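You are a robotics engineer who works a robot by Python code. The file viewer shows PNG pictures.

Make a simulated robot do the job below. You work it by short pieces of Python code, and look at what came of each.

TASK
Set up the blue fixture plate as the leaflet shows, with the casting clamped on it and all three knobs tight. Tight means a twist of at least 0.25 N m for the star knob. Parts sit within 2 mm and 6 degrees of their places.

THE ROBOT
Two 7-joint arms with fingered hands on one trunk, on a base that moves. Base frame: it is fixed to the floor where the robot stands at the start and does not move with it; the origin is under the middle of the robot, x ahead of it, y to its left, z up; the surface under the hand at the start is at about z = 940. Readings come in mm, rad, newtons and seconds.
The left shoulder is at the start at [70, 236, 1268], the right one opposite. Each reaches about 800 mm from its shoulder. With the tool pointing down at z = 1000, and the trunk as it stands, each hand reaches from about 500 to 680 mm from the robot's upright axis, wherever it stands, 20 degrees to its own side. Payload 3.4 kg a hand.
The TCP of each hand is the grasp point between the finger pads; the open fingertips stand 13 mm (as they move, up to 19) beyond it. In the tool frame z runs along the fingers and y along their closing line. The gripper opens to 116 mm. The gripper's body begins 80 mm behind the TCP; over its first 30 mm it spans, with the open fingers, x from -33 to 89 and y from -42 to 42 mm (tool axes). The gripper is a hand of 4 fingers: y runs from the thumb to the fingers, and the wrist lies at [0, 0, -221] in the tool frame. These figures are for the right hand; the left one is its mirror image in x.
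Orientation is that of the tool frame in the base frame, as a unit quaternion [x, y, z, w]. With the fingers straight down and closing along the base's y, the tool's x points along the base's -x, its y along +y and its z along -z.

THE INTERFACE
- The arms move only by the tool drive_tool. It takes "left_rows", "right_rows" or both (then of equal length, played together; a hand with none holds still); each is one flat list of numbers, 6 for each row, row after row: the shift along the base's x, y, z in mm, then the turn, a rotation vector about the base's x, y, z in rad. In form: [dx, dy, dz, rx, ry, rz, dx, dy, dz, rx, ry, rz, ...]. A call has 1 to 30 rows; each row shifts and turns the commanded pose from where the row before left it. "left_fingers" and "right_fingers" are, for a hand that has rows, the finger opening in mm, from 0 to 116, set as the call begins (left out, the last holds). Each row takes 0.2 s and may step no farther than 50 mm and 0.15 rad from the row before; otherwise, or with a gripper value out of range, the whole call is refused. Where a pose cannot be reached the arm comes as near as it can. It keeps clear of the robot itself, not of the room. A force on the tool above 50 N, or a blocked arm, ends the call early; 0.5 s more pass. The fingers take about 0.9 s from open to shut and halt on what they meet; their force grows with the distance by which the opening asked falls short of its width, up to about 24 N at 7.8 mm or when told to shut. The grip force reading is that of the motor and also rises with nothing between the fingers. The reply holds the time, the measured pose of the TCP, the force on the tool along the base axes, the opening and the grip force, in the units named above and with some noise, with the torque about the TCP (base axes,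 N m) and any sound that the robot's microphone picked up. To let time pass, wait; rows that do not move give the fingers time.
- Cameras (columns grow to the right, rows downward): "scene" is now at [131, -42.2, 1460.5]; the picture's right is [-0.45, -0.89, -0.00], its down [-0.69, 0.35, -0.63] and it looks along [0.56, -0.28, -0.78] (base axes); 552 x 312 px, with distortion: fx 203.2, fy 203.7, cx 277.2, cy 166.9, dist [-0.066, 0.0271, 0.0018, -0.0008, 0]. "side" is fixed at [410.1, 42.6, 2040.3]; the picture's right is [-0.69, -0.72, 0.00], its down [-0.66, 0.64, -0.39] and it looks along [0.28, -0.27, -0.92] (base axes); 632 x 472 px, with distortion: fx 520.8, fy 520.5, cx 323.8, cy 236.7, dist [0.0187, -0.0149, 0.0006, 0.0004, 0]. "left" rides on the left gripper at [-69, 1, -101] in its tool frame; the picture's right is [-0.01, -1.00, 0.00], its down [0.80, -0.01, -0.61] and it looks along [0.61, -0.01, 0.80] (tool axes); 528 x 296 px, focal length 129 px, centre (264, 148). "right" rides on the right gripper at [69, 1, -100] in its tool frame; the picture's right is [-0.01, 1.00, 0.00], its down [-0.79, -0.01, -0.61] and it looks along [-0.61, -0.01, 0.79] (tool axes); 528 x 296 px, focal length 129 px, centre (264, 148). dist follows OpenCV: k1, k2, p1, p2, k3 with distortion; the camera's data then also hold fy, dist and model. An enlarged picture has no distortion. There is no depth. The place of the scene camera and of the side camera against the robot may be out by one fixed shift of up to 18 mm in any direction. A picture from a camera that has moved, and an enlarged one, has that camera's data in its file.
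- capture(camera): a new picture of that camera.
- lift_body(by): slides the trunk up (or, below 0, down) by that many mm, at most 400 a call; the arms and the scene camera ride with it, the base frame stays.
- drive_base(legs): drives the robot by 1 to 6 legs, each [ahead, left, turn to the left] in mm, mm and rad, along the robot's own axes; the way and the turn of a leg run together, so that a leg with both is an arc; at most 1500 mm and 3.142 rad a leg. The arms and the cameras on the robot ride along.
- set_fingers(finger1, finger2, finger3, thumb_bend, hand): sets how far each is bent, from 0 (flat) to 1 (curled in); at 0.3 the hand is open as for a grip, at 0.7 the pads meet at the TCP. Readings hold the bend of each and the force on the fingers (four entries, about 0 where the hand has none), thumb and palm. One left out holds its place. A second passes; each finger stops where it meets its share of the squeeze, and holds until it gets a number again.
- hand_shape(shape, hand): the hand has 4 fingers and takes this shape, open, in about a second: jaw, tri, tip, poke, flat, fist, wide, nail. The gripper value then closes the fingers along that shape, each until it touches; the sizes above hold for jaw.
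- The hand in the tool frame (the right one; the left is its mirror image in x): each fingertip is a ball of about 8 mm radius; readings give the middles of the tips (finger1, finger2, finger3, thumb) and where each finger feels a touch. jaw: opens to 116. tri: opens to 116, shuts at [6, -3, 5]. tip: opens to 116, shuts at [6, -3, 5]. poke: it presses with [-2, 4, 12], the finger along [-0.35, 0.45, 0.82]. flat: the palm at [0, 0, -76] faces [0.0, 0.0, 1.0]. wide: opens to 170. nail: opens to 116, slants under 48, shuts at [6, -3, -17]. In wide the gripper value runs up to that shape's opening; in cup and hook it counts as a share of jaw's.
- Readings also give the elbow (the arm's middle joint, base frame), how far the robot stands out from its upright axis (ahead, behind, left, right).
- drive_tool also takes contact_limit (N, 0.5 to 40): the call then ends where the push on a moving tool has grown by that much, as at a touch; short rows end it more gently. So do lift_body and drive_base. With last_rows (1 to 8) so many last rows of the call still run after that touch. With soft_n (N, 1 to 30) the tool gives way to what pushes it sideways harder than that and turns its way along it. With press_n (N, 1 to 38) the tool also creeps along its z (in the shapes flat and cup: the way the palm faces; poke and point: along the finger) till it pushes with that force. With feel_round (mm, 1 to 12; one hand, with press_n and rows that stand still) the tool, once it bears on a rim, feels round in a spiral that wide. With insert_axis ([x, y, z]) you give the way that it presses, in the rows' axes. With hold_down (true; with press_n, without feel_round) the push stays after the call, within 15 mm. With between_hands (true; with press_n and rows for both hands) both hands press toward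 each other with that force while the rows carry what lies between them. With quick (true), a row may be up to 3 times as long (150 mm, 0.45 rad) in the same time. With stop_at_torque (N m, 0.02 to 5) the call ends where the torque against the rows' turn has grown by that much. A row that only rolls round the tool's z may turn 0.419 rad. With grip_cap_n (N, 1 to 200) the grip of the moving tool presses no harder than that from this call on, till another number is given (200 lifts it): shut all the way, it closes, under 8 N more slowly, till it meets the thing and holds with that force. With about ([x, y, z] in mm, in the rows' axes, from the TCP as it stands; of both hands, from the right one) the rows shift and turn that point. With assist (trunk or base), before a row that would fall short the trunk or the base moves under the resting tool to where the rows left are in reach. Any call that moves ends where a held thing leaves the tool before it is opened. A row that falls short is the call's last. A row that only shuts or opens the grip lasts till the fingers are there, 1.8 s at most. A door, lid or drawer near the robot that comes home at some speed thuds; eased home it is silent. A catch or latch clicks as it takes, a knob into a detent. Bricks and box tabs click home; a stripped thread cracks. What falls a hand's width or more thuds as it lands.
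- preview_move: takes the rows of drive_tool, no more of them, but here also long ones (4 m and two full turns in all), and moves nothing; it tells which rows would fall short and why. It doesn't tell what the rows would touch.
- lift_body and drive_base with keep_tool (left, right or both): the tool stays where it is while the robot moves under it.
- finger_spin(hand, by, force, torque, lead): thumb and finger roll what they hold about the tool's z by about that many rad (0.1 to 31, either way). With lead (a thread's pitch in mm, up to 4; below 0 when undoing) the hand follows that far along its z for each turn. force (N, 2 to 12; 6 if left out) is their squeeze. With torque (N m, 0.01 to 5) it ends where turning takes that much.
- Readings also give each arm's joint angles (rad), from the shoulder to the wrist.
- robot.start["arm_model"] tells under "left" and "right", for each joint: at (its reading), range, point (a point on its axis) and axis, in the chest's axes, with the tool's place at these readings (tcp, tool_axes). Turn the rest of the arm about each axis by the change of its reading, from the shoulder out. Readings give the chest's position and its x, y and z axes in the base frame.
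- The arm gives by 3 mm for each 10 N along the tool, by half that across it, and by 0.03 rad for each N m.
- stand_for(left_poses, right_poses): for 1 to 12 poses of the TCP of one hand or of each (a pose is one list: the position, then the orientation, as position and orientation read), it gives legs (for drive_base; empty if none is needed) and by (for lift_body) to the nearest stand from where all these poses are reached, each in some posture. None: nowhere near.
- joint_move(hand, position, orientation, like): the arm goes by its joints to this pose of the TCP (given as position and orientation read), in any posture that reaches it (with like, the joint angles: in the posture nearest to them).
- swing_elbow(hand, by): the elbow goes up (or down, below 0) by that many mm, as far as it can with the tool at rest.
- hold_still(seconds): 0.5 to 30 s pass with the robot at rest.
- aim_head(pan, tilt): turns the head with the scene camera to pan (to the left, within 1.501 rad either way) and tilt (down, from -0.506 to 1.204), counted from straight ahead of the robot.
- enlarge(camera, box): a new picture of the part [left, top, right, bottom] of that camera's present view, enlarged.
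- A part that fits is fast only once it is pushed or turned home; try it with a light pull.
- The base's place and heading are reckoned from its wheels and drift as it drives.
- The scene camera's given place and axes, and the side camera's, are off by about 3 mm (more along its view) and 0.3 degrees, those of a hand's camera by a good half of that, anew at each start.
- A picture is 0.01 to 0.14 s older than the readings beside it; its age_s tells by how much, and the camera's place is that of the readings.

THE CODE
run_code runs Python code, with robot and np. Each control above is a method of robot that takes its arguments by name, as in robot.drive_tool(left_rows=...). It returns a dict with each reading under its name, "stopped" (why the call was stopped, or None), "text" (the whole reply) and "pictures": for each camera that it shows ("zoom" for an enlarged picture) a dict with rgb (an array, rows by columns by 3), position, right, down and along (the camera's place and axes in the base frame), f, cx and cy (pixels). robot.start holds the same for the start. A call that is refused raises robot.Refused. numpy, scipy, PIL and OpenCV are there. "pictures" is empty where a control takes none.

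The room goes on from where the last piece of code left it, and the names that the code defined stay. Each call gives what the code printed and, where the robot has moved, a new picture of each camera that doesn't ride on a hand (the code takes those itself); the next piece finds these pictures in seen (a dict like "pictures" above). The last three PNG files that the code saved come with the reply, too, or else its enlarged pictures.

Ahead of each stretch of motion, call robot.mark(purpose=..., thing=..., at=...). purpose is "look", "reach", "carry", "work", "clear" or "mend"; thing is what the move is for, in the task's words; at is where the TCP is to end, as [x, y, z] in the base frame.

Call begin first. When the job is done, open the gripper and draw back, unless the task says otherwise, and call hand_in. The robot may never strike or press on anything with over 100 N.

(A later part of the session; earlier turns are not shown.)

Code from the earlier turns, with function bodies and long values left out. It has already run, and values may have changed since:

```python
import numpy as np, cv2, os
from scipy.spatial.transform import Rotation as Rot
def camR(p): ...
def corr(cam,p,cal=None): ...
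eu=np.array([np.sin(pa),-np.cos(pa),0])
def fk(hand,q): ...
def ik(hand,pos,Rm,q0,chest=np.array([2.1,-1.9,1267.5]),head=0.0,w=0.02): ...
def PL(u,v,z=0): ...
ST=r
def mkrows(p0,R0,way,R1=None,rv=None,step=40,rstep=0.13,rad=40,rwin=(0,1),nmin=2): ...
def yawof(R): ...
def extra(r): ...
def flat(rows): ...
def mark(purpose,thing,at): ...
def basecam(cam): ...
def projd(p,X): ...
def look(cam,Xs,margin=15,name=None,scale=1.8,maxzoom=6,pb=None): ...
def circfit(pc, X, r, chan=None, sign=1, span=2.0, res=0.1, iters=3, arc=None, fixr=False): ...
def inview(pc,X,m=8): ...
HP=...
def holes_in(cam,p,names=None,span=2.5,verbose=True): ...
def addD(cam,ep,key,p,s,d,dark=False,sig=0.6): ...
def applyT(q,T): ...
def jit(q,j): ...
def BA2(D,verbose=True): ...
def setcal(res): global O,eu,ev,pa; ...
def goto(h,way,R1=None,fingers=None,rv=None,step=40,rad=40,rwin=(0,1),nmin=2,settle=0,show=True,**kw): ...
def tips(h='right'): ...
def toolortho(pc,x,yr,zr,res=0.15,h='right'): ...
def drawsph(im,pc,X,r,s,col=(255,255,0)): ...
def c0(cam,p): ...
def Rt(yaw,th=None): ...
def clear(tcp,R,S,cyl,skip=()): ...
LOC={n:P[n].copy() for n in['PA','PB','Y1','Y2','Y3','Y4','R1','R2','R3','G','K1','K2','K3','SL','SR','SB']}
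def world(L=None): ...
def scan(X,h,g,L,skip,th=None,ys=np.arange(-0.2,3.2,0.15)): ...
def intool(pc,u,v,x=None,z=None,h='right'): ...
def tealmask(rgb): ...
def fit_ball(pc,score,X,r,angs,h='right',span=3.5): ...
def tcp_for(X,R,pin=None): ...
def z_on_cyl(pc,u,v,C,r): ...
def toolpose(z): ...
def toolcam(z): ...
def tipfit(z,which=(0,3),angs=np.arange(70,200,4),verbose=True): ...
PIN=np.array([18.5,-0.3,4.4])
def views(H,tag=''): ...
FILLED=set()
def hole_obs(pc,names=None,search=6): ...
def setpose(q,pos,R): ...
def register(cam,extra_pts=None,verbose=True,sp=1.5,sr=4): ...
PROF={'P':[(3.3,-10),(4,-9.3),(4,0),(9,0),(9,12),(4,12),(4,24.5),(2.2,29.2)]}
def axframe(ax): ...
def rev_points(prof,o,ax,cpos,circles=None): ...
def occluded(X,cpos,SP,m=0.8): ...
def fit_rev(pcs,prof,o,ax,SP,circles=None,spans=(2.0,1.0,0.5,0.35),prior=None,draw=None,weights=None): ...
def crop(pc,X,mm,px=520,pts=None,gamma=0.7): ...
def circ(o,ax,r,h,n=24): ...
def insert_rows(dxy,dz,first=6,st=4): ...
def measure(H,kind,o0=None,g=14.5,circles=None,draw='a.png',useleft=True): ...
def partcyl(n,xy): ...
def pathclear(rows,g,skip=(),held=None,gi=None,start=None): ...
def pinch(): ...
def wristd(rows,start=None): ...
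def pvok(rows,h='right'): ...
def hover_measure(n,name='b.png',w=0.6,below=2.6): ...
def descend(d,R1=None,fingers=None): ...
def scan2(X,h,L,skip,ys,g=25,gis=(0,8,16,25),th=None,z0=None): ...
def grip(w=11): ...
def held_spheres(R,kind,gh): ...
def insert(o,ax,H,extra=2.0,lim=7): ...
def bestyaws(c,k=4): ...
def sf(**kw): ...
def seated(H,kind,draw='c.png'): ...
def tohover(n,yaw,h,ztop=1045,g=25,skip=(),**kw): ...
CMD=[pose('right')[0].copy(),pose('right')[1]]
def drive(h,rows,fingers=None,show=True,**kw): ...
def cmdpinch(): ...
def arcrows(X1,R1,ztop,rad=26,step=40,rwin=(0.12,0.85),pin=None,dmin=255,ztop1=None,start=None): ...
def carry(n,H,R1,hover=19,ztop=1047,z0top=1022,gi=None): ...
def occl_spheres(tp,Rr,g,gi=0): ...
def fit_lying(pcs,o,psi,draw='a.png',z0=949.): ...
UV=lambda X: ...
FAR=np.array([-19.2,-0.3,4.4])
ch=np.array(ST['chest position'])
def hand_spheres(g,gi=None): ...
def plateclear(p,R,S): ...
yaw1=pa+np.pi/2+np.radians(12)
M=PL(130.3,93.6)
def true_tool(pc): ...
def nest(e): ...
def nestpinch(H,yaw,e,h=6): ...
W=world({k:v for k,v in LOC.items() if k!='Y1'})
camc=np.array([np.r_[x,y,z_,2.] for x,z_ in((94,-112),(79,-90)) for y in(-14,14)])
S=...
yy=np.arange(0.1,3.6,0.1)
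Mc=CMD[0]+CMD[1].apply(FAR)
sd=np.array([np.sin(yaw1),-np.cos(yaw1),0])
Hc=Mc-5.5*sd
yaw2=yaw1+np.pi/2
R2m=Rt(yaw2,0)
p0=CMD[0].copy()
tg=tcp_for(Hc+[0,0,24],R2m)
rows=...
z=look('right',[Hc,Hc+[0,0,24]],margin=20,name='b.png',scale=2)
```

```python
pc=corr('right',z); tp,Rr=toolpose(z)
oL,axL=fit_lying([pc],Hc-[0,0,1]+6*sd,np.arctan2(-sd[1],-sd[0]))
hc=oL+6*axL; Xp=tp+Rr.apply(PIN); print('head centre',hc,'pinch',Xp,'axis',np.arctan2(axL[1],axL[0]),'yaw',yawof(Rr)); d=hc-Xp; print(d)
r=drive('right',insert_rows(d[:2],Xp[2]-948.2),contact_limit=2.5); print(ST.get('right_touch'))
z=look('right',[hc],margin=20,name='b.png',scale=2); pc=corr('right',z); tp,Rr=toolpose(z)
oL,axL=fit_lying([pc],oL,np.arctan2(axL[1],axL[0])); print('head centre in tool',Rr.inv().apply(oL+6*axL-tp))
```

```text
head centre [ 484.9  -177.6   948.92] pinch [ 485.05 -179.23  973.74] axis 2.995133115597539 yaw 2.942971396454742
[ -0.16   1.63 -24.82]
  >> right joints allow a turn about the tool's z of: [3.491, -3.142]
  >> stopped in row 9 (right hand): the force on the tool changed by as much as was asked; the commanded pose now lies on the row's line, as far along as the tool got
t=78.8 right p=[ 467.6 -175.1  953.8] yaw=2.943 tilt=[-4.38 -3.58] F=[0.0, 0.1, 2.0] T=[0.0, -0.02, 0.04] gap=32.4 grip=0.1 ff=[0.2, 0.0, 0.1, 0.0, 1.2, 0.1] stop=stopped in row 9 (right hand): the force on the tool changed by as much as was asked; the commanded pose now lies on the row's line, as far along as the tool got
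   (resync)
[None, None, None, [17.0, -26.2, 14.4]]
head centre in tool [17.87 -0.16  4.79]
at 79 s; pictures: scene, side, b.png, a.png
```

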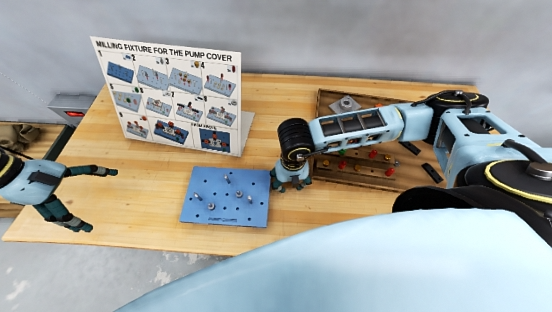

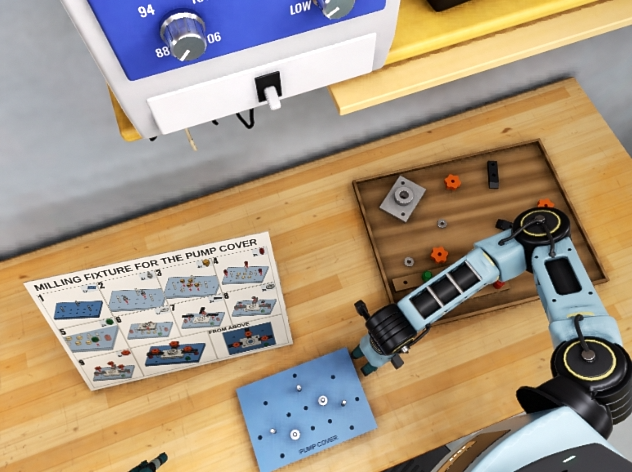

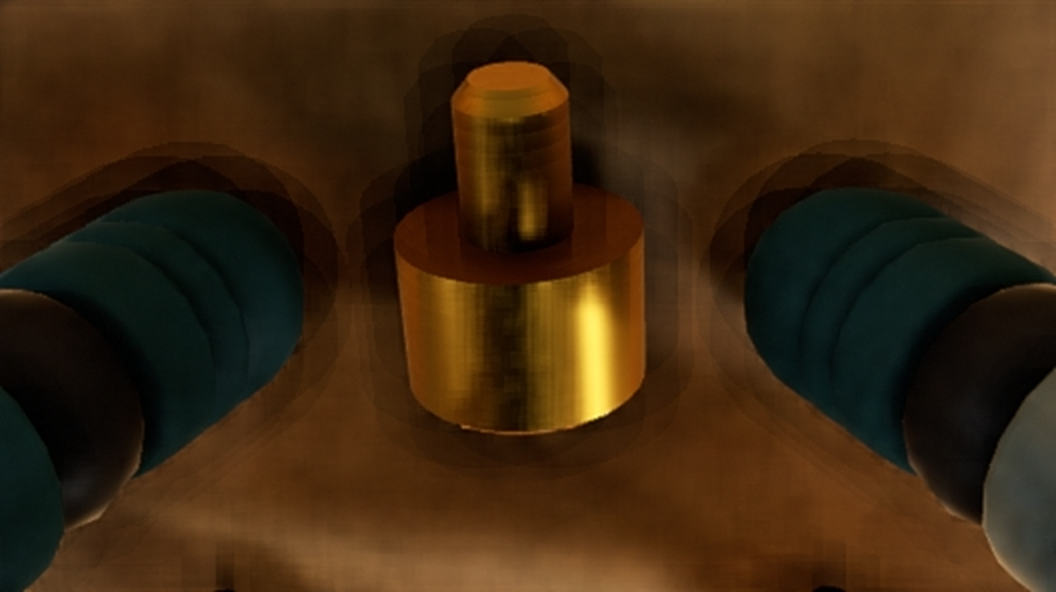

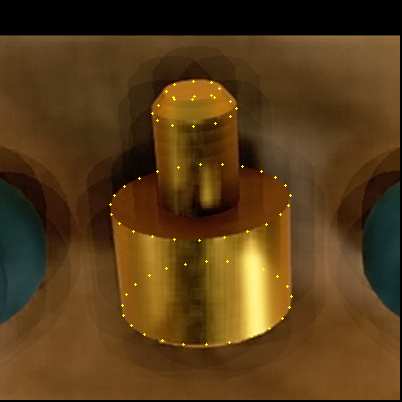

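```python
def fit_tool(z,o_t,ax_t,kind='Y',circles=(0,1,3,4),draw='a.png',pcs_extra=None,prior=(2,0.15)):
    # fit in a frame whose z is the guessed axis
    pc=toolcam(z); a,b,c=axframe(np.array(ax_t,float)+1e-6); M=np.stack([a,b,c],1); Rm_=Rot.from_matrix(M).inv()
    q=setpose(pc,Rm_.apply(pc['position']),Rm_*Rot.from_matrix(camR(pc)))
    S=hand_spheres(ST['right_finger_gap'],0)[:-2].copy(); S[:,:3]=Rm_.apply(S[:,:3])
    o,ax,e,nn=fit_rev([q],PROF[kind],Rm_.apply(o_t),[0,0,1],S,circles=list(circles),draw=draw,prior=prior)
    o=Rm_.inv().apply(o); ax=Rm_.inv().apply(ax); print('in tool: shoulder',o,'head mid',o+6*ax,'axis',ax,'e %.2f'%e,nn); return o,ax
drive('right',np.zeros((1,6)),fingers=11,grip_cap_n=9); print(ST.get('right_touch'),ST['right_fingertips'])
z=look('right',[pinch()],margin=20); ot,at=fit_tool(z,[23.9,-0.2,4.8],[-1,0,0],draw='a.png')
drive('right',[[0,0,3,0,0,0],[0,0,5,0,0,0],[0,0,3,0,0,0]]); print(ST.get('right_touch'),ST['right_fingertips'])
z=look('right',[pinch()],margin=20); ot,at=fit_tool(z,ot,at,draw='b.png')
```

```text
>> right joints allow a turn about the tool's z of: [3.491, -3.142]
t=79.8 right p=[ 467.4 -175.1  953.6] yaw=2.943 tilt=[-6.37 -3.39] F=[0.1, -0.2, 0.0] T=[0.0, 0.0, 0.01] gap=16.7 grip=9.7 ff=[6.4, 0.0, 0.0, 0.0, 6.5, 0.0] stop=None
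   meas-cmd [-0.2  0.  -0.2] [ 0.2   1.99 -0.  ]
[[18.0, 8.0, 3.6], None, None, [19.1, -10.0, 4.3]] [[19.3, 13.4, 2.6], [-19.4, 5.6, 1.0], [-19.2, -7.0, 0.7], [19.7, -15.3, 3.9]]
in tool: shoulder [24.21 -0.9   4.01] head mid [18.21 -0.69  4.  ] axis [-1.    0.04 -0.  ] e 0.19 [121]
  >> right joints allow a turn about the tool's z of: [3.491, -3.142]
t=80.9 right p=[ 466.3 -174.7  964.7] yaw=2.943 tilt=[-6.37 -3.39] F=[0.5, 0.6, -0.3] T=[0.01, 0.02, 0.03] gap=15.0 grip=8.5 ff=[7.4, 0.1, 0.0, 0.0, 7.4, 0.1] stop=None
   meas-cmd [-1.3  0.4 -0.1] [ 0.2   1.99 -0.  ]
[[17.9, 7.6, 3.6], None, None, [19.4, -8.6, 4.1]] [[19.4, 14.8, 4.2], [-19.4, 5.6, 1.0], [-19.2, -7.0, 0.7], [19.7, -15.3, 3.9]]
in tool: shoulder [24.16 -0.71  4.71] head mid [18.16 -0.52  4.68] axis [-1.    0.03 -0.  ] e 0.22 [111]
at 81 s; pictures: scene, side, a.png, b.png
```

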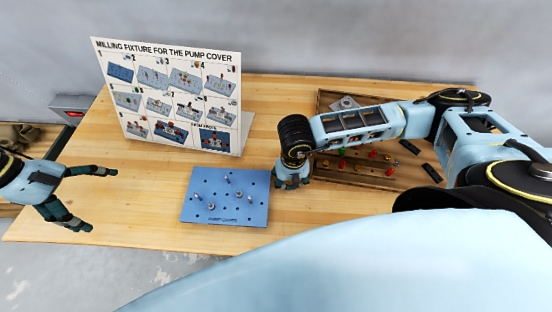

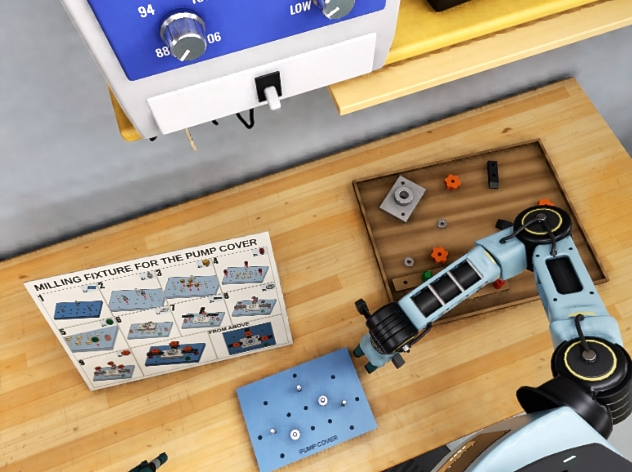

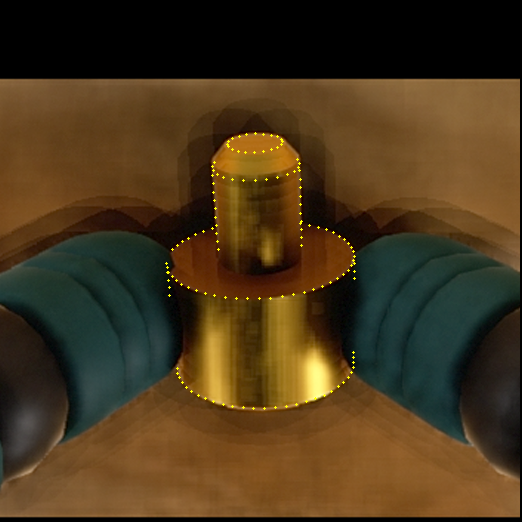

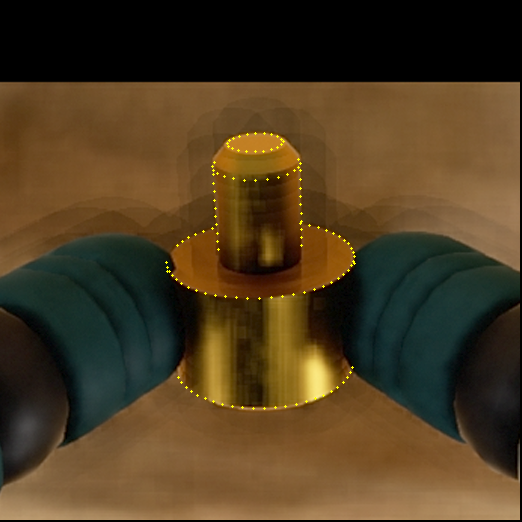

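```python
H=PL(*HP['f2']); yawN=2.17; eN=np.radians(43); RN=Rt(yawN,eN); aN=np.array([-np.cos(yawN),-np.sin(yawN),0])
tip_t=ot-11*at; print('tip in tool',tip_t)
tipT=H+aN*2.2+[0,0,-0.9]
del LOC['Y1']
EXTRA=np.vstack([camc,[[22,0,-92,14],[22,20,-92,14],[22,-20,-92,14]]])
rows=np.vstack([arcrows(tipT+[0,0,11],RN,1030,pin=tip_t,step=25,rwin=(0.15,0.8)),np.zeros((1,6))])
print(pathclear(rows,15,gi=0,held=np.vstack([EXTRA,[np.r_[tip_t,4]]])),pvok(rows))
```

```text
tip in tool [35.15 -1.06  4.75]
arc rows 15 bow 0 wrist d 289.0 377.0
(np.float64(11.7), 'SR', 15) True
at 81 s; pictures: scene, side
```

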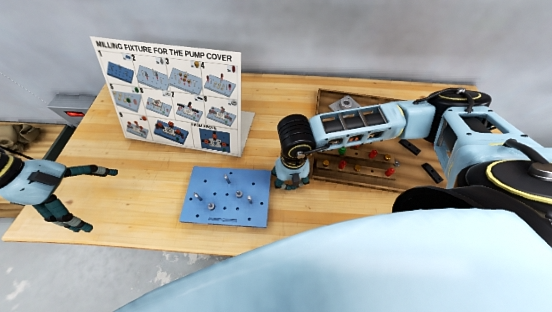

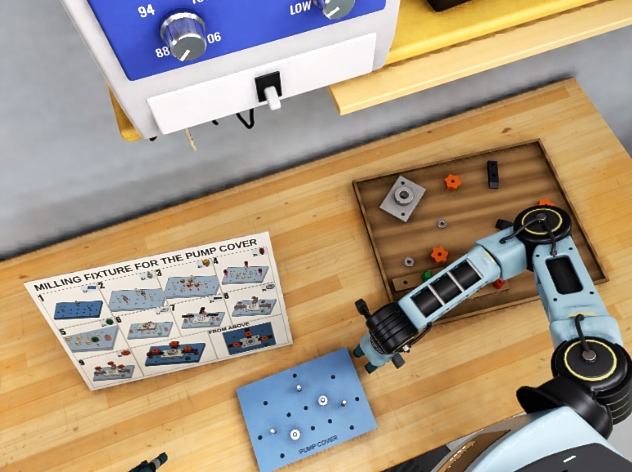

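```python
mark('mend','dropped rest button',tcp_for(tipT,RN,tip_t))
drive('right',rows); print(ST.get('right_touch'),ST['right_fingertips'])
def fit_world(o,ax,kind='Y',circles=(0,1,3,4),cams_=('right','left'),draw='a.png',prior=(2,0.15),g=None):
    pcs=[]
    for cam in cams_:
        f=register(cam); pcs.append(f(look(cam,[o],margin=22)))
    tp,Rr=true_tool(pcs[0]); SP=occl_spheres(tp,Rr,g or ST['right_finger_gap'])
    a,b,c=axframe(np.array(ax,float)+1e-6); Rm_=Rot.from_matrix(np.stack([a,b,c],1)).inv()
    qs=[setpose(pc,Rm_.apply(pc['position']),Rm_*Rot.from_matrix(camR(pc))) for pc in pcs]; SP[:,:3]=Rm_.apply(SP[:,:3])
    o,ax,e,nn=fit_rev(qs,PROF[kind],Rm_.apply(o),[0,0,1],SP,circles=list(circles),draw=draw,prior=prior)
    o=Rm_.inv().apply(o); ax=Rm_.inv().apply(ax); print('shoulder-H',o-H,'tip-H',o-11*ax-H,'elev %.1f'%np.degrees(np.arcsin(ax[2])),'yaw %.3f'%np.arctan2(ax[1],ax[0]),'e %.2f'%e,nn)
    print('  in tool: head mid',Rr.inv().apply(o+6*ax-tp),Rr.inv().apply(ax)); return o,ax,tp,Rr
GI=0
z=look('right',[pinch()],margin=20,name='b.png',scale=1.6); ot,at=fit_tool(z,ot,at,draw=None)
tp,Rr=toolpose(z)
o,ax,tp,Rr=fit_world(tp+Rr.apply(ot),Rr.apply(at))
look('left',[H+[0,0,15]],name='c.png',scale=2);
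```

```text
>> right joints allow a turn about the tool's z of: [2.443, -3.491]
t=84.3 right p=[428.    8.9 998.4] yaw=2.171 tilt=[-385.53  558.75] F=[0.3, 0.0, -0.1] T=[0.01, 0.02, -0.04] gap=15.0 grip=9.3 ff=[8.0, 0.0, 0.0, 0.0, 7.9, 0.1] stop=None
   meas-cmd [-1.08  0.7   0.8 ] [-4.59 -0.9   2.77]
[[18.0, 6.6, 3.0], None, None, [19.2, -10.5, 4.0]] [[19.0, 12.4, 3.2], [-19.4, 5.6, 1.0], [-19.2, -7.0, 0.7], [18.7, -15.8, 4.5]]
in tool: shoulder [24.08 -1.7   4.86] head mid [18.08 -1.55  4.81] axis [-1.    0.02 -0.01] e 0.30 [120]
right reg ['b0', 'b1', 'f2', 'HL', 'HR', 'FR'] [-0.59 -1.13 -0.37  1.1   0.36 -1.1 ] rms px 0.08
left reg ['HB', 'BR', 'BL', 'b0', 'f2', 'HL', 'FL', 'FR'] [ 0.2  -0.34 -1.06 -1.   -1.49 -0.45] rms px 0.06
shoulder-H [-3.57  6.38 18.01] tip-H [ 1.16 -0.12 10.5 ] elev 43.1 yaw 2.199 e 0.28 [118, 70]
  in tool: head mid [17.97 -1.56  5.03] [-1.    0.02 -0.01]
at 84 s; pictures: scene, side, b.png, a.png, c.png
```

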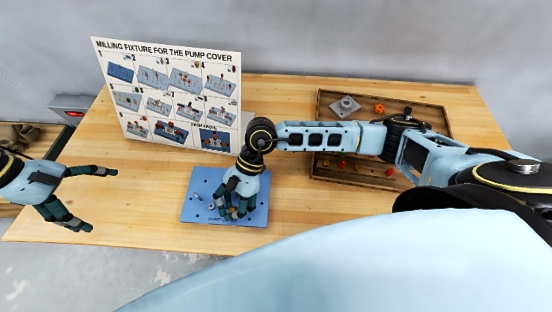

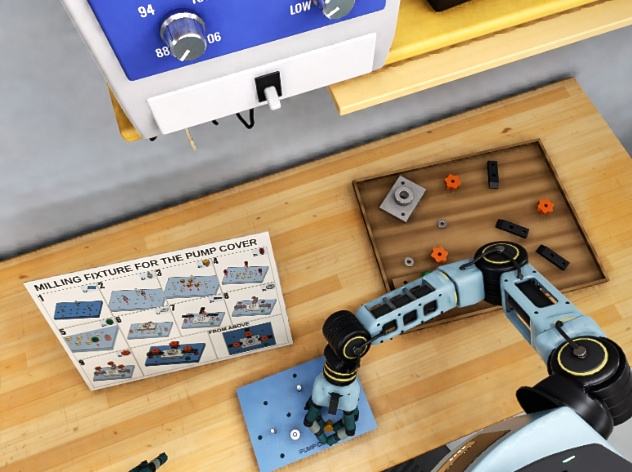

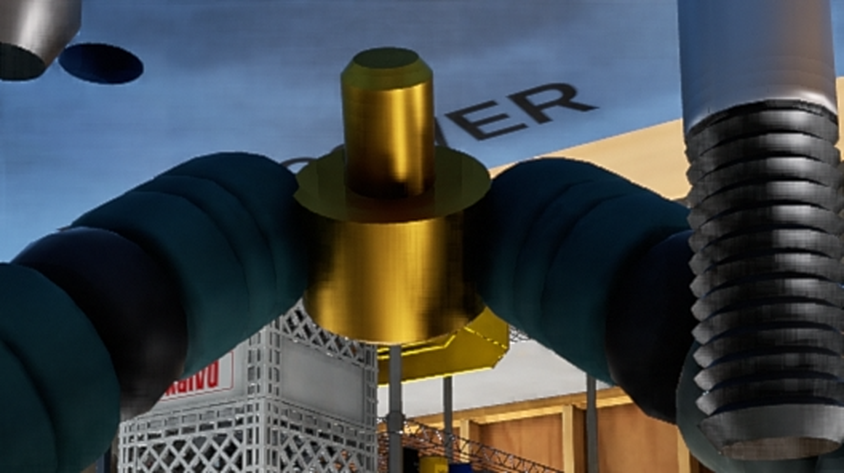

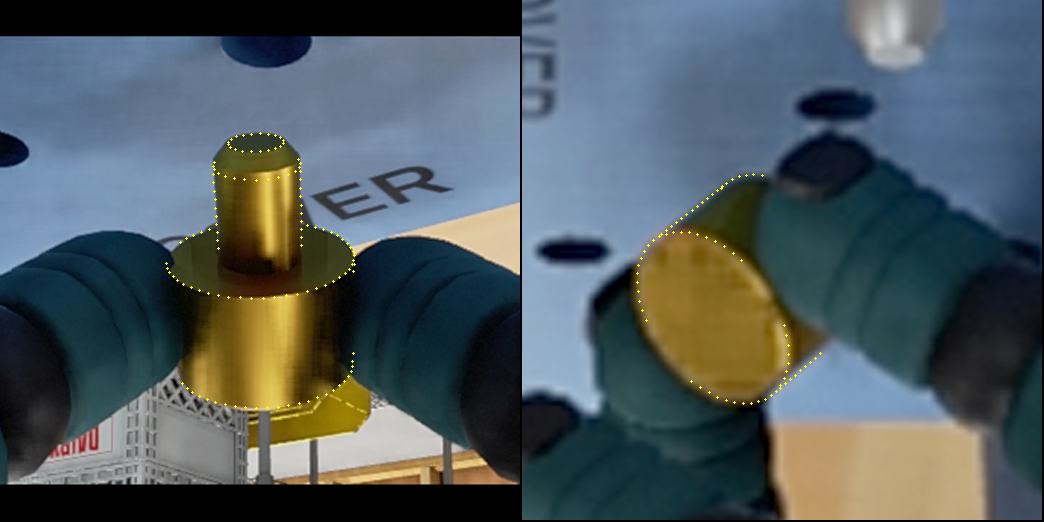

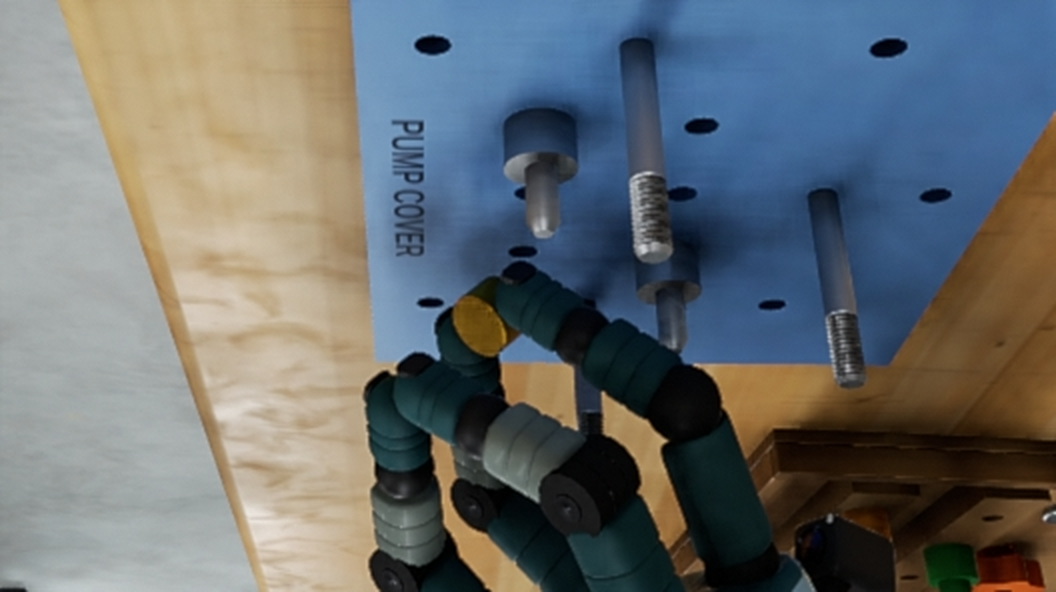

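```python
d=tipT-(o-11*ax); print(d)
r=drive('right',insert_rows(d[:2],-d[2]+0.8,first=5,st=3),contact_limit=2.5); print(ST.get('right_touch'))
o,ax,tp,Rr=fit_world(o+d,ax)
look('left',[H+[0,0,15]],name='c.png',scale=2);
```

```text
[  0.09  -1.69 -11.4 ]
  >> right joints allow a turn about the tool's z of: [2.443, -3.491]
  >> stopped in row 6 (right hand): the force on the tool changed by as much as was asked; the commanded pose now lies on the row's line, as far along as the tool got
t=86.6 right p=[428.6   8.1 986.5] yaw=2.172 tilt=[-382.72  557.73] F=[0.8, -0.2, 1.8] T=[-0.01, -0.03, -0.01] gap=14.9 grip=8.6 ff=[8.3, 0.0, 0.1, 0.0, 8.3, 0.0] stop=stopped in row 6 (right hand): the force on the tool changed by as much as was asked; the commanded pose now lies on the row's line, as far along as the tool got
   (resync)
[[17.6, 7.5, 3.4], None, None, [19.6, -9.6, 4.0]]
right reg ['b0', 'b1', 'HL', 'HR', 'FR'] [-1.47 -0.85 -0.25  0.72  2.4  -0.69] rms px 0.02
left reg ['HB', 'BR', 'BL', 'b0', 'HL', 'FL'] [ 0.17 -0.35 -1.14 -1.12 -1.46 -0.3 ] rms px 0.05
shoulder-H [-3.67  4.41  6.67] tip-H [ 1.18 -2.14 -0.72] elev 42.2 yaw 2.209 e 0.26 [114, 73]
  in tool: head mid [17.91 -1.49  4.74] [-1.    0.03  0.01]
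at 87 s; pictures: scene, side, a.png, c.png
```

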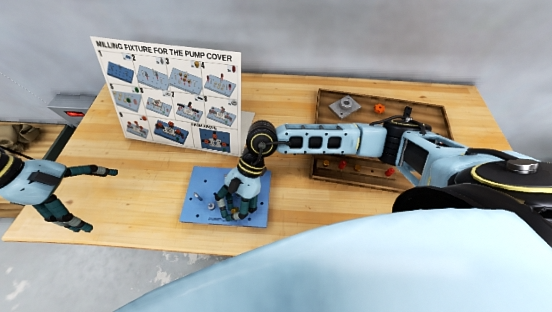

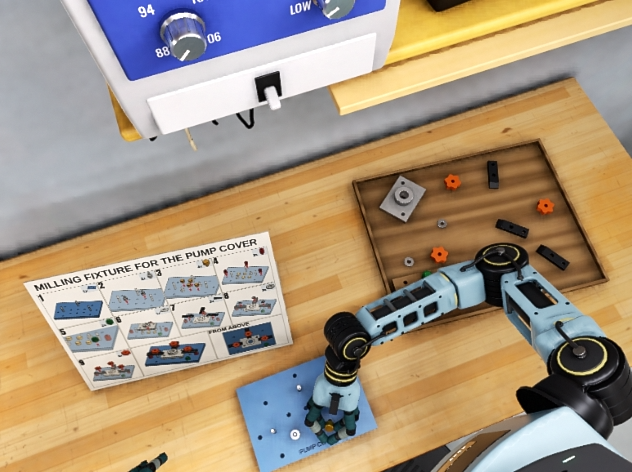

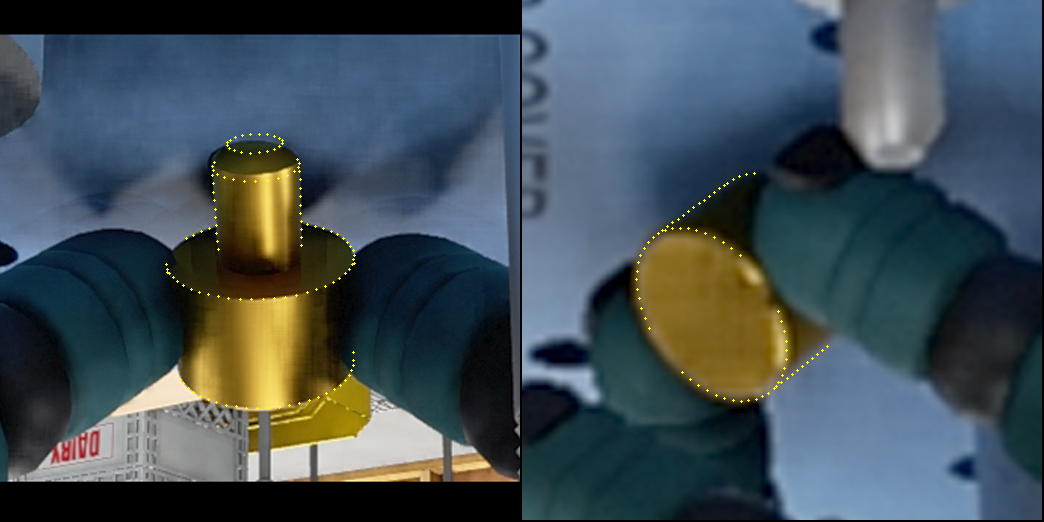

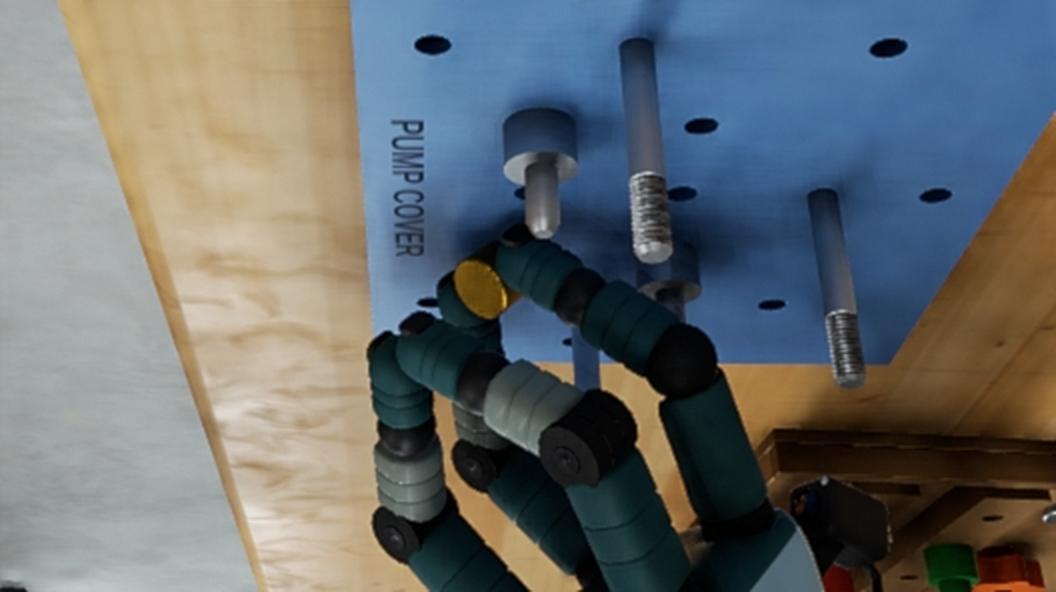

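```python
drive('right',np.array([[0,0,0.4,0,0,0],[0,0,0,0,0,0]]),fingers=24); print(ST.get('right_touch'),ST['right_fingertips'])
GI=24
o,ax,tp,Rr=fit_world(o,ax)
for th in(43,30,20,10,5,0):
    R=Rt(yawN,np.radians(th)); p=tcp_for(o+6*ax+[0,0,0.5],R,[18.6,0,4.6]); print(th,clear(p,R,hand_spheres(24,24),world()),clear(p,R,hand_spheres(15,0),world()))
```

```text
>> right joints allow a turn about the tool's z of: [2.443, -3.491]
t=88.1 right p=[428.4   8.3 986.3] yaw=2.172 tilt=[-382.72  557.73] F=[0.0, 0.4, 0.3] T=[0.04, 0.0, 0.01] gap=24.5 grip=0.0 ff=[0.3, 0.0, 0.0, 0.0, 0.0, 0.0] stop=None
   meas-cmd [-0.2  0.2 -0.6] [0. 0. 0.]
None [[19.1, 20.8, 4.7], [-19.0, 19.8, 4.8], [-19.2, -19.5, 4.8], [19.1, -19.8, 4.5]]
right reg ['b0', 'b1', 'HL', 'HR', 'FR'] [-1.47 -0.84 -0.25  0.68  2.51 -0.51] rms px 0.04
left reg ['HB', 'BR', 'BL', 'b0', 'HL', 'FL'] [ 0.24 -0.34 -0.96 -0.8  -1.58 -0.57] rms px 0.04
shoulder-H [-3.77  4.4   6.59] tip-H [ 1.22 -1.99 -0.83] elev 42.5 yaw 2.233 e 0.30 [145, 71]
  in tool: head mid [17.98 -1.3   4.48] [-1.    0.05  0.  ]
43 (np.float64(5.672526097466246), 'SR') (np.float64(5.079264054068258), 'SR')
30 (np.float64(14.276510304475323), 'SR') (np.float64(13.864803159336944), 'SR')
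20 (np.float64(20.89737222118071), 'PA:t') (np.float64(21.910842070173537), 'SR')
10 (np.float64(18.367047320602765), 'PA:t') (np.float64(23.454843525183364), 'PA:t')
5 (np.float64(17.201895100335825), 'PA:t') (np.float64(22.119212309781034), 'PA:t')
0 (np.float64(16.39119583354396), 'PA:t') (np.float64(20.84489747063979), 'PA:t')
at 88 s; pictures: scene, side, a.png
```

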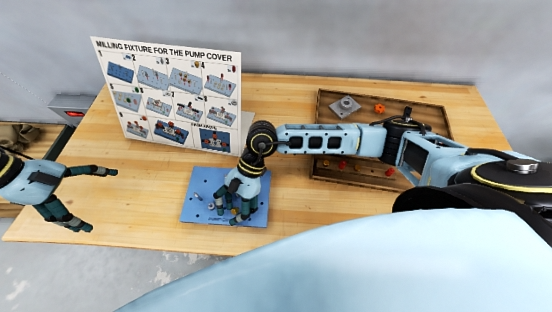

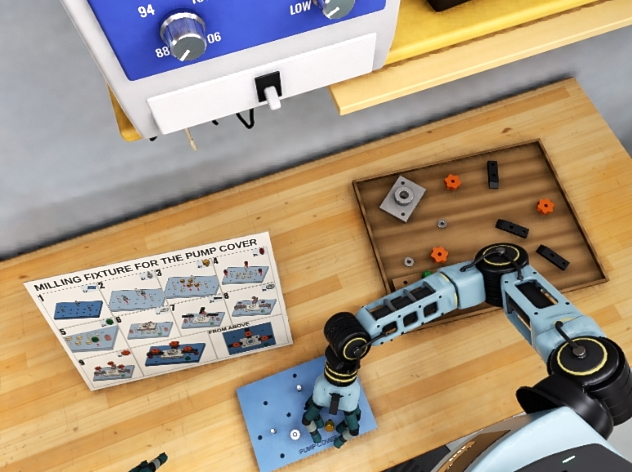

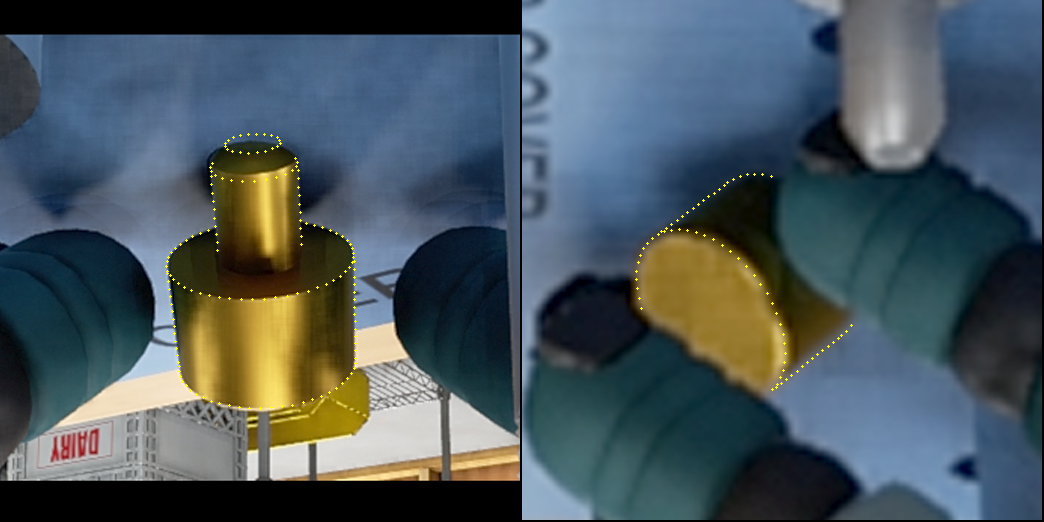

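```python
def pivotrows(X1,R1,pin,bump=0.,rstep=0.11,nmin=3,start=None):
    p0,R0=start or CMD; X0=p0+R0.apply(pin); rv=(R1*R0.inv()).as_rotvec()
    n=max(nmin,int(np.ceil(np.linalg.norm(rv)/rstep))+1); w=np.ones(n); w[0]=w[-1]=0.55; t=np.r_[0,np.cumsum(w)/w.sum()]
    ps=[X0+(X1-X0)*s+[0,0,bump*min(1,2*np.sin(np.pi*s))]-(Rot.from_rotvec(rv*s)*R0).apply(pin) for s in t]
    return np.hstack([np.diff(ps,axis=0),np.diff(t)[:,None]*rv])
PO=np.array([18.6,0,4.5])
dd=(o+6*ax)-(tp+Rr.apply(PO)); X1=CMD[0]+CMD[1].apply(PO)+dd+[0,0,0.3]; R0_=Rt(2.2,np.radians(1))
rows=np.vstack([pivotrows(X1,R0_,PO,bump=2.0),np.zeros((1,6))]); print(dd,len(rows),pvok(rows))
drive('right',rows,fingers=29); print(ST.get('right_touch'))
GI=29
o,ax,tp,Rr=fit_world(o,ax)
```

```text
[0.83 1.1  0.43] 9 True
  >> right joints allow a turn about the tool's z of: [2.269, -4.189]
t=90.2 right p=[423.9  15.2 976.1] yaw=2.196 tilt=[-10.53  23.36] F=[0.5, -0.1, 0.1] T=[0.01, -0.06, 0.0] gap=29.8 grip=0.0 ff=[0.0, 0.0, 0.0, 0.1, 0.0, 0.1] stop=None
   meas-cmd [-0.66 -0.18 -0.46] [ 9.21  0.33 -3.64]
None
right reg ['BL', 'b0', 'b1', 'HR', 'FR'] [ 0.22 -1.62 -1.2  -1.    1.6  -0.38] rms px 0.04
left reg ['HB', 'BR', 'BL', 'b0', 'HL', 'FL'] [ 0.54 -0.16 -1.16 -1.24 -0.76 -0.69] rms px 0.04
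shoulder-H [-3.53  4.07  6.73] tip-H [ 1.64 -2.54 -0.39] elev 40.3 yaw 2.235 e 0.28 [121, 50]
  in tool: head mid [18.13  0.01  5.34] [-0.78  0.03 -0.63]
at 90 s; pictures: scene, side, a.png
```

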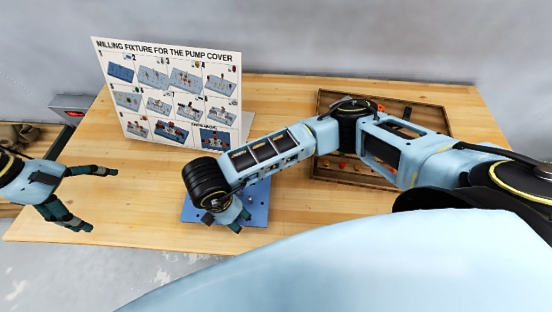

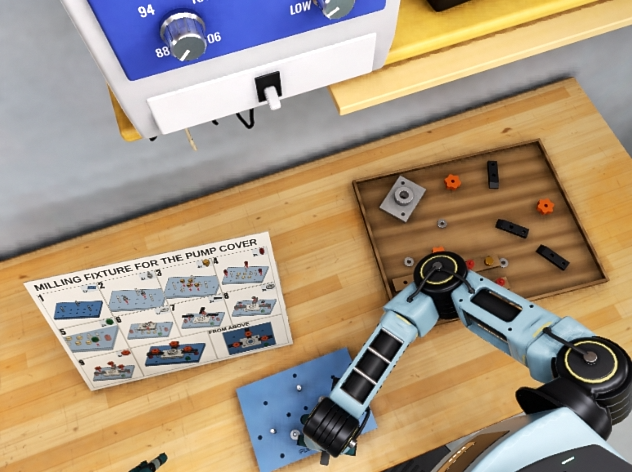

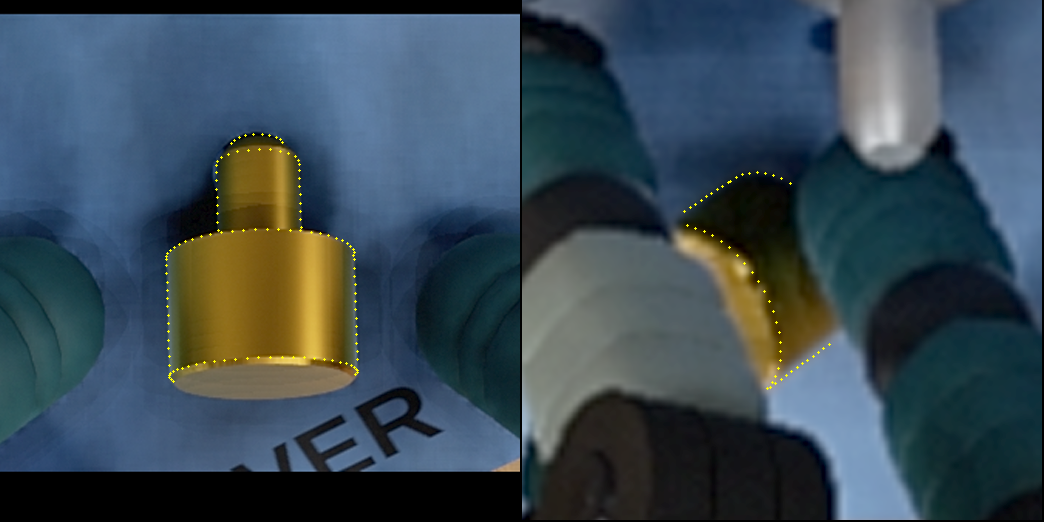

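```python
drive('right',[[0,0,-0.8,0,0,0]],show=False)
drive('right',np.zeros((1,6)),fingers=11); print(ST.get('right_touch'),ST['right_fingertips'])
z=look('right',[pinch()],margin=20); ot,at=fit_tool(z,Rr.inv().apply(o-tp)-[0,0,0.8],Rr.inv().apply(ax),draw='a.png',prior=(2,0.04))
ang=np.degrees(np.arctan2(-at[0],-at[2])); print('in-hand angle',ang)
Rf=Rt(2.19,np.radians(45)); PO2=ot+6*at
X1=H+[0,0,17+6]
rows=np.vstack([[[0,0,2,0,0,0],[0,0,4,0,0,0]],pivotrows(X1,Rf,PO2,bump=2,start=(CMD[0]+[0,0,6],CMD[1])),np.zeros((1,6))])
print(pathclear(rows,15,gi=0,held=EXTRA),pvok(rows))
for y in(2.1,2.15,2.2,2.25):
    R=Rt(y,np.radians(45)); print(y,[clear(tcp_for(H+[0,0,h],R,PO2),R,np.vstack([hand_spheres(g,gi),EXTRA]),world()) for h,g,gi in((10,15,0),(10,23,23))])
```

```text
>> right joints allow a turn about the tool's z of: [2.269, -4.189]
   meas-cmd [-0.66 -0.38  0.24] [ 8.3  -1.46 -3.65]
  >> right joints allow a turn about the tool's z of: [2.269, -4.189]
t=91.7 right p=[423.6  15.6 975.6] yaw=2.199 tilt=[-9.65 25.11] F=[0.4, 0.3, 0.4] T=[-0.06, -0.01, 0.02] gap=13.3 grip=8.9 ff=[7.8, 0.1, 0.0, 0.0, 8.2, 0.0] stop=None
   meas-cmd [-0.96  0.22 -0.16] [11.   -0.61 -0.97]
[[18.3, 9.6, 3.7], None, None, [19.6, -7.7, 4.1]] [[19.6, 15.3, 3.6], [-18.8, 6.4, 0.7], [-19.5, -5.7, -0.3], [18.7, -12.8, 4.0]]
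in tool: shoulder [23.39  0.43  8.35] head mid [18.75  0.94  4.59] axis [-0.77  0.09 -0.63] e 0.40 [83]
in-hand angle 50.93018804823094
(np.float64(7.5), 'SR', 10) True
2.1 [(np.float64(3.0518902927014615), 'PB:t'), (np.float64(4.6258620685727845), 'PB:t')]
2.15 [(np.float64(4.762808442791496), 'SR'), (np.float64(5.498861465880577), 'SR')]
2.2 [(np.float64(3.2794011423364733), 'SR'), (np.float64(4.043696376785503), 'SR')]
2.25 [(np.float64(1.995154063403744), 'SR'), (np.float64(2.7362372572490443), 'SR')]
at 92 s; pictures: scene, side, a.png
```

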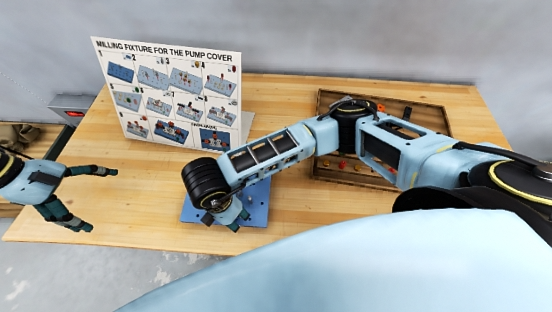

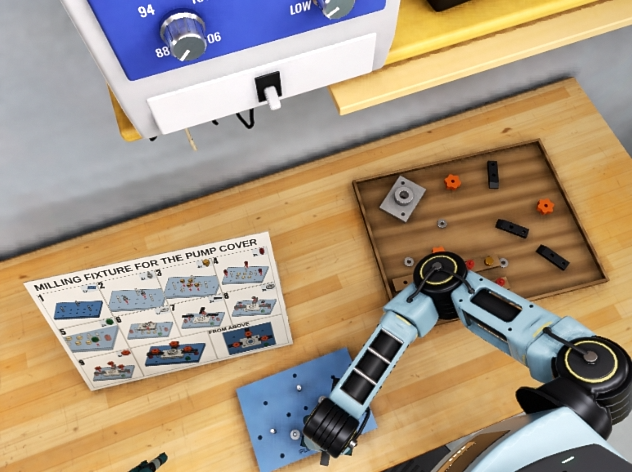

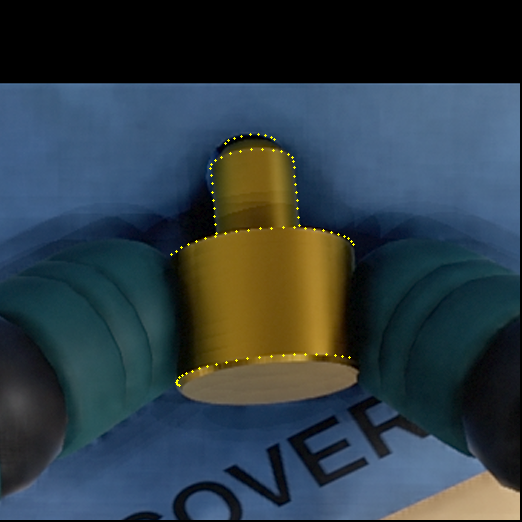

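```python
Rf=Rt(2.14,np.radians(47))
rows=np.vstack([[[0,0,2,0,0,0],[0,0,4,0,0,0]],pivotrows(X1,Rf,PO2,bump=2,start=(CMD[0]+[0,0,6],CMD[1])),np.zeros((1,6))])
print(pathclear(rows,15,gi=0,held=EXTRA),pvok(rows))
drive('right',rows); GI=0
z=basecam('right'); tp,Rr=toolpose(z)
o,ax,tp,Rr=fit_world(tp+Rr.apply(ot),Rr.apply(at)); print(np.degrees(ax[:2]))
```

```text
(np.float64(8.5), 'PB:t', 11) True
  >> right joints allow a turn about the tool's z of: [2.443, -3.316]
t=94.7 right p=[437.3  -0.6 999.5] yaw=2.143 tilt=[-385.96  628.03] F=[-0.2, 0.8, 0.2] T=[0.0, -0.03, 0.0] gap=12.9 grip=7.1 ff=[6.8, 0.0, 0.1, 0.0, 6.9, 0.1] stop=None
   meas-cmd [ 0.21 -1.11 -0.39] [12.79 -4.32 -8.48]
right reg ['BL', 'b0', 'b1', 'HL', 'f1', 'f2', 'HR', 'FR'] [-0.79  0.07 -0.47  0.48  1.82  2.23] rms px 0.17
left reg ['HB', 'BR', 'BL', 'b0', 'f2', 'HL', 'FL'] [ 0.32 -0.35 -1.19 -1.29 -1.34 -0.45] rms px 0.06
shoulder-H [ 0.22 -1.38 17.11] tip-H [ 1.06 -1.09  6.14] elev 85.4 yaw -2.817 e 0.23 [78, 83]
  in tool: head mid [18.73  1.35  4.39] [-0.75  0.07 -0.66]
[-4.37 -1.47]
at 95 s; pictures: scene, side, a.png
```

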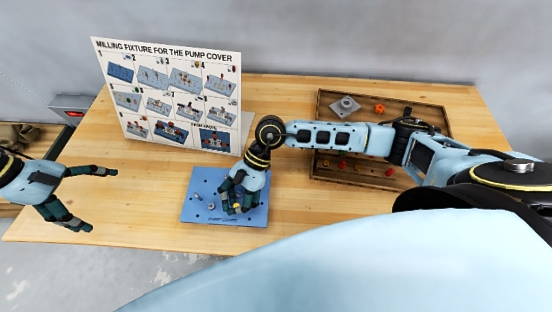

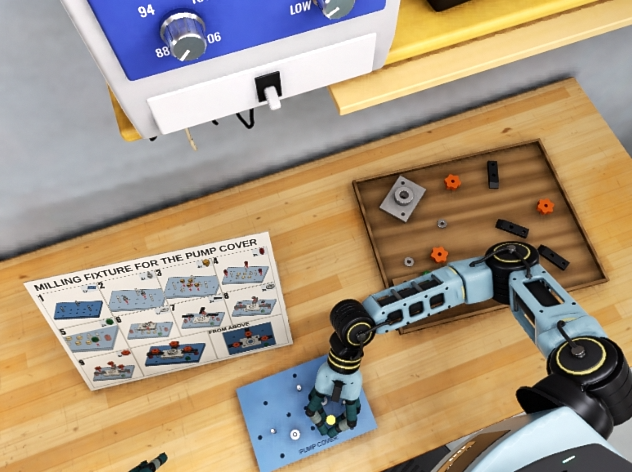

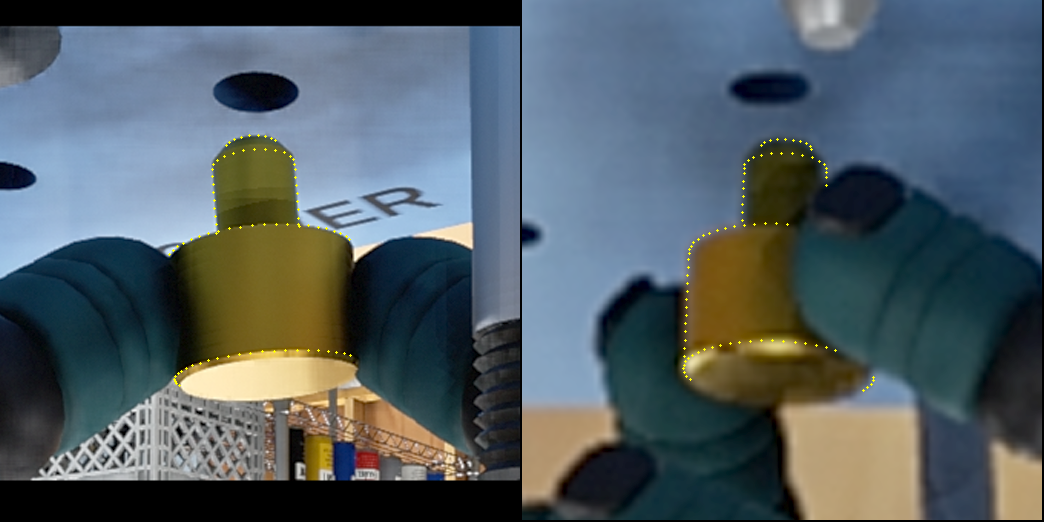

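```python
dxy=-(o-8*ax-H)[:2]
r=drive('right',insert_rows(dxy,13,first=4,st=3),contact_limit=3); print(ST.get('right_touch'))
FILLED.add('f2')
o,ax,tp,Rr=fit_world(o+np.r_[dxy,-13],ax,circles=(3,4)); print(np.degrees(ax[:2]))
```

```text
>> right joints allow a turn about the tool's z of: [2.443, -3.316]
t=96.3 right p=[436.3   0.6 988.6] yaw=2.143 tilt=[-387.08  626.07] F=[0.9, 0.6, -0.1] T=[0.02, 0.02, 0.04] gap=12.5 grip=4.0 ff=[3.7, 0.0, 0.0, 0.0, 3.9, 0.0] stop=None
   meas-cmd [ 0.03 -1.08  1.71] [10.79 -4.14 -6.89]
[[18.0, 10.5, 3.8], None, None, [19.6, -6.8, 4.5]]
right reg ['b0', 'b1', 'HL', 'HR', 'FR'] [ 0.06 -0.41  0.15 -0.78  1.64  0.62] rms px 0.03
left reg ['HB', 'BR', 'BL', 'b0', 'HL', 'FL', 'FR'] [ 0.28 -0.35 -1.08 -1.13 -1.65 -0.54] rms px 0.04
shoulder-H [-0.6  -0.02  4.69] tip-H [ 0.22 -0.05 -6.28] elev 85.7 yaw 3.106 e 0.21 [56, 64]
  in tool: head mid [18.73  1.45  4.74] [-0.76  0.06 -0.64]
[-4.3   0.15]
at 96 s; pictures: scene, side, a.png
```

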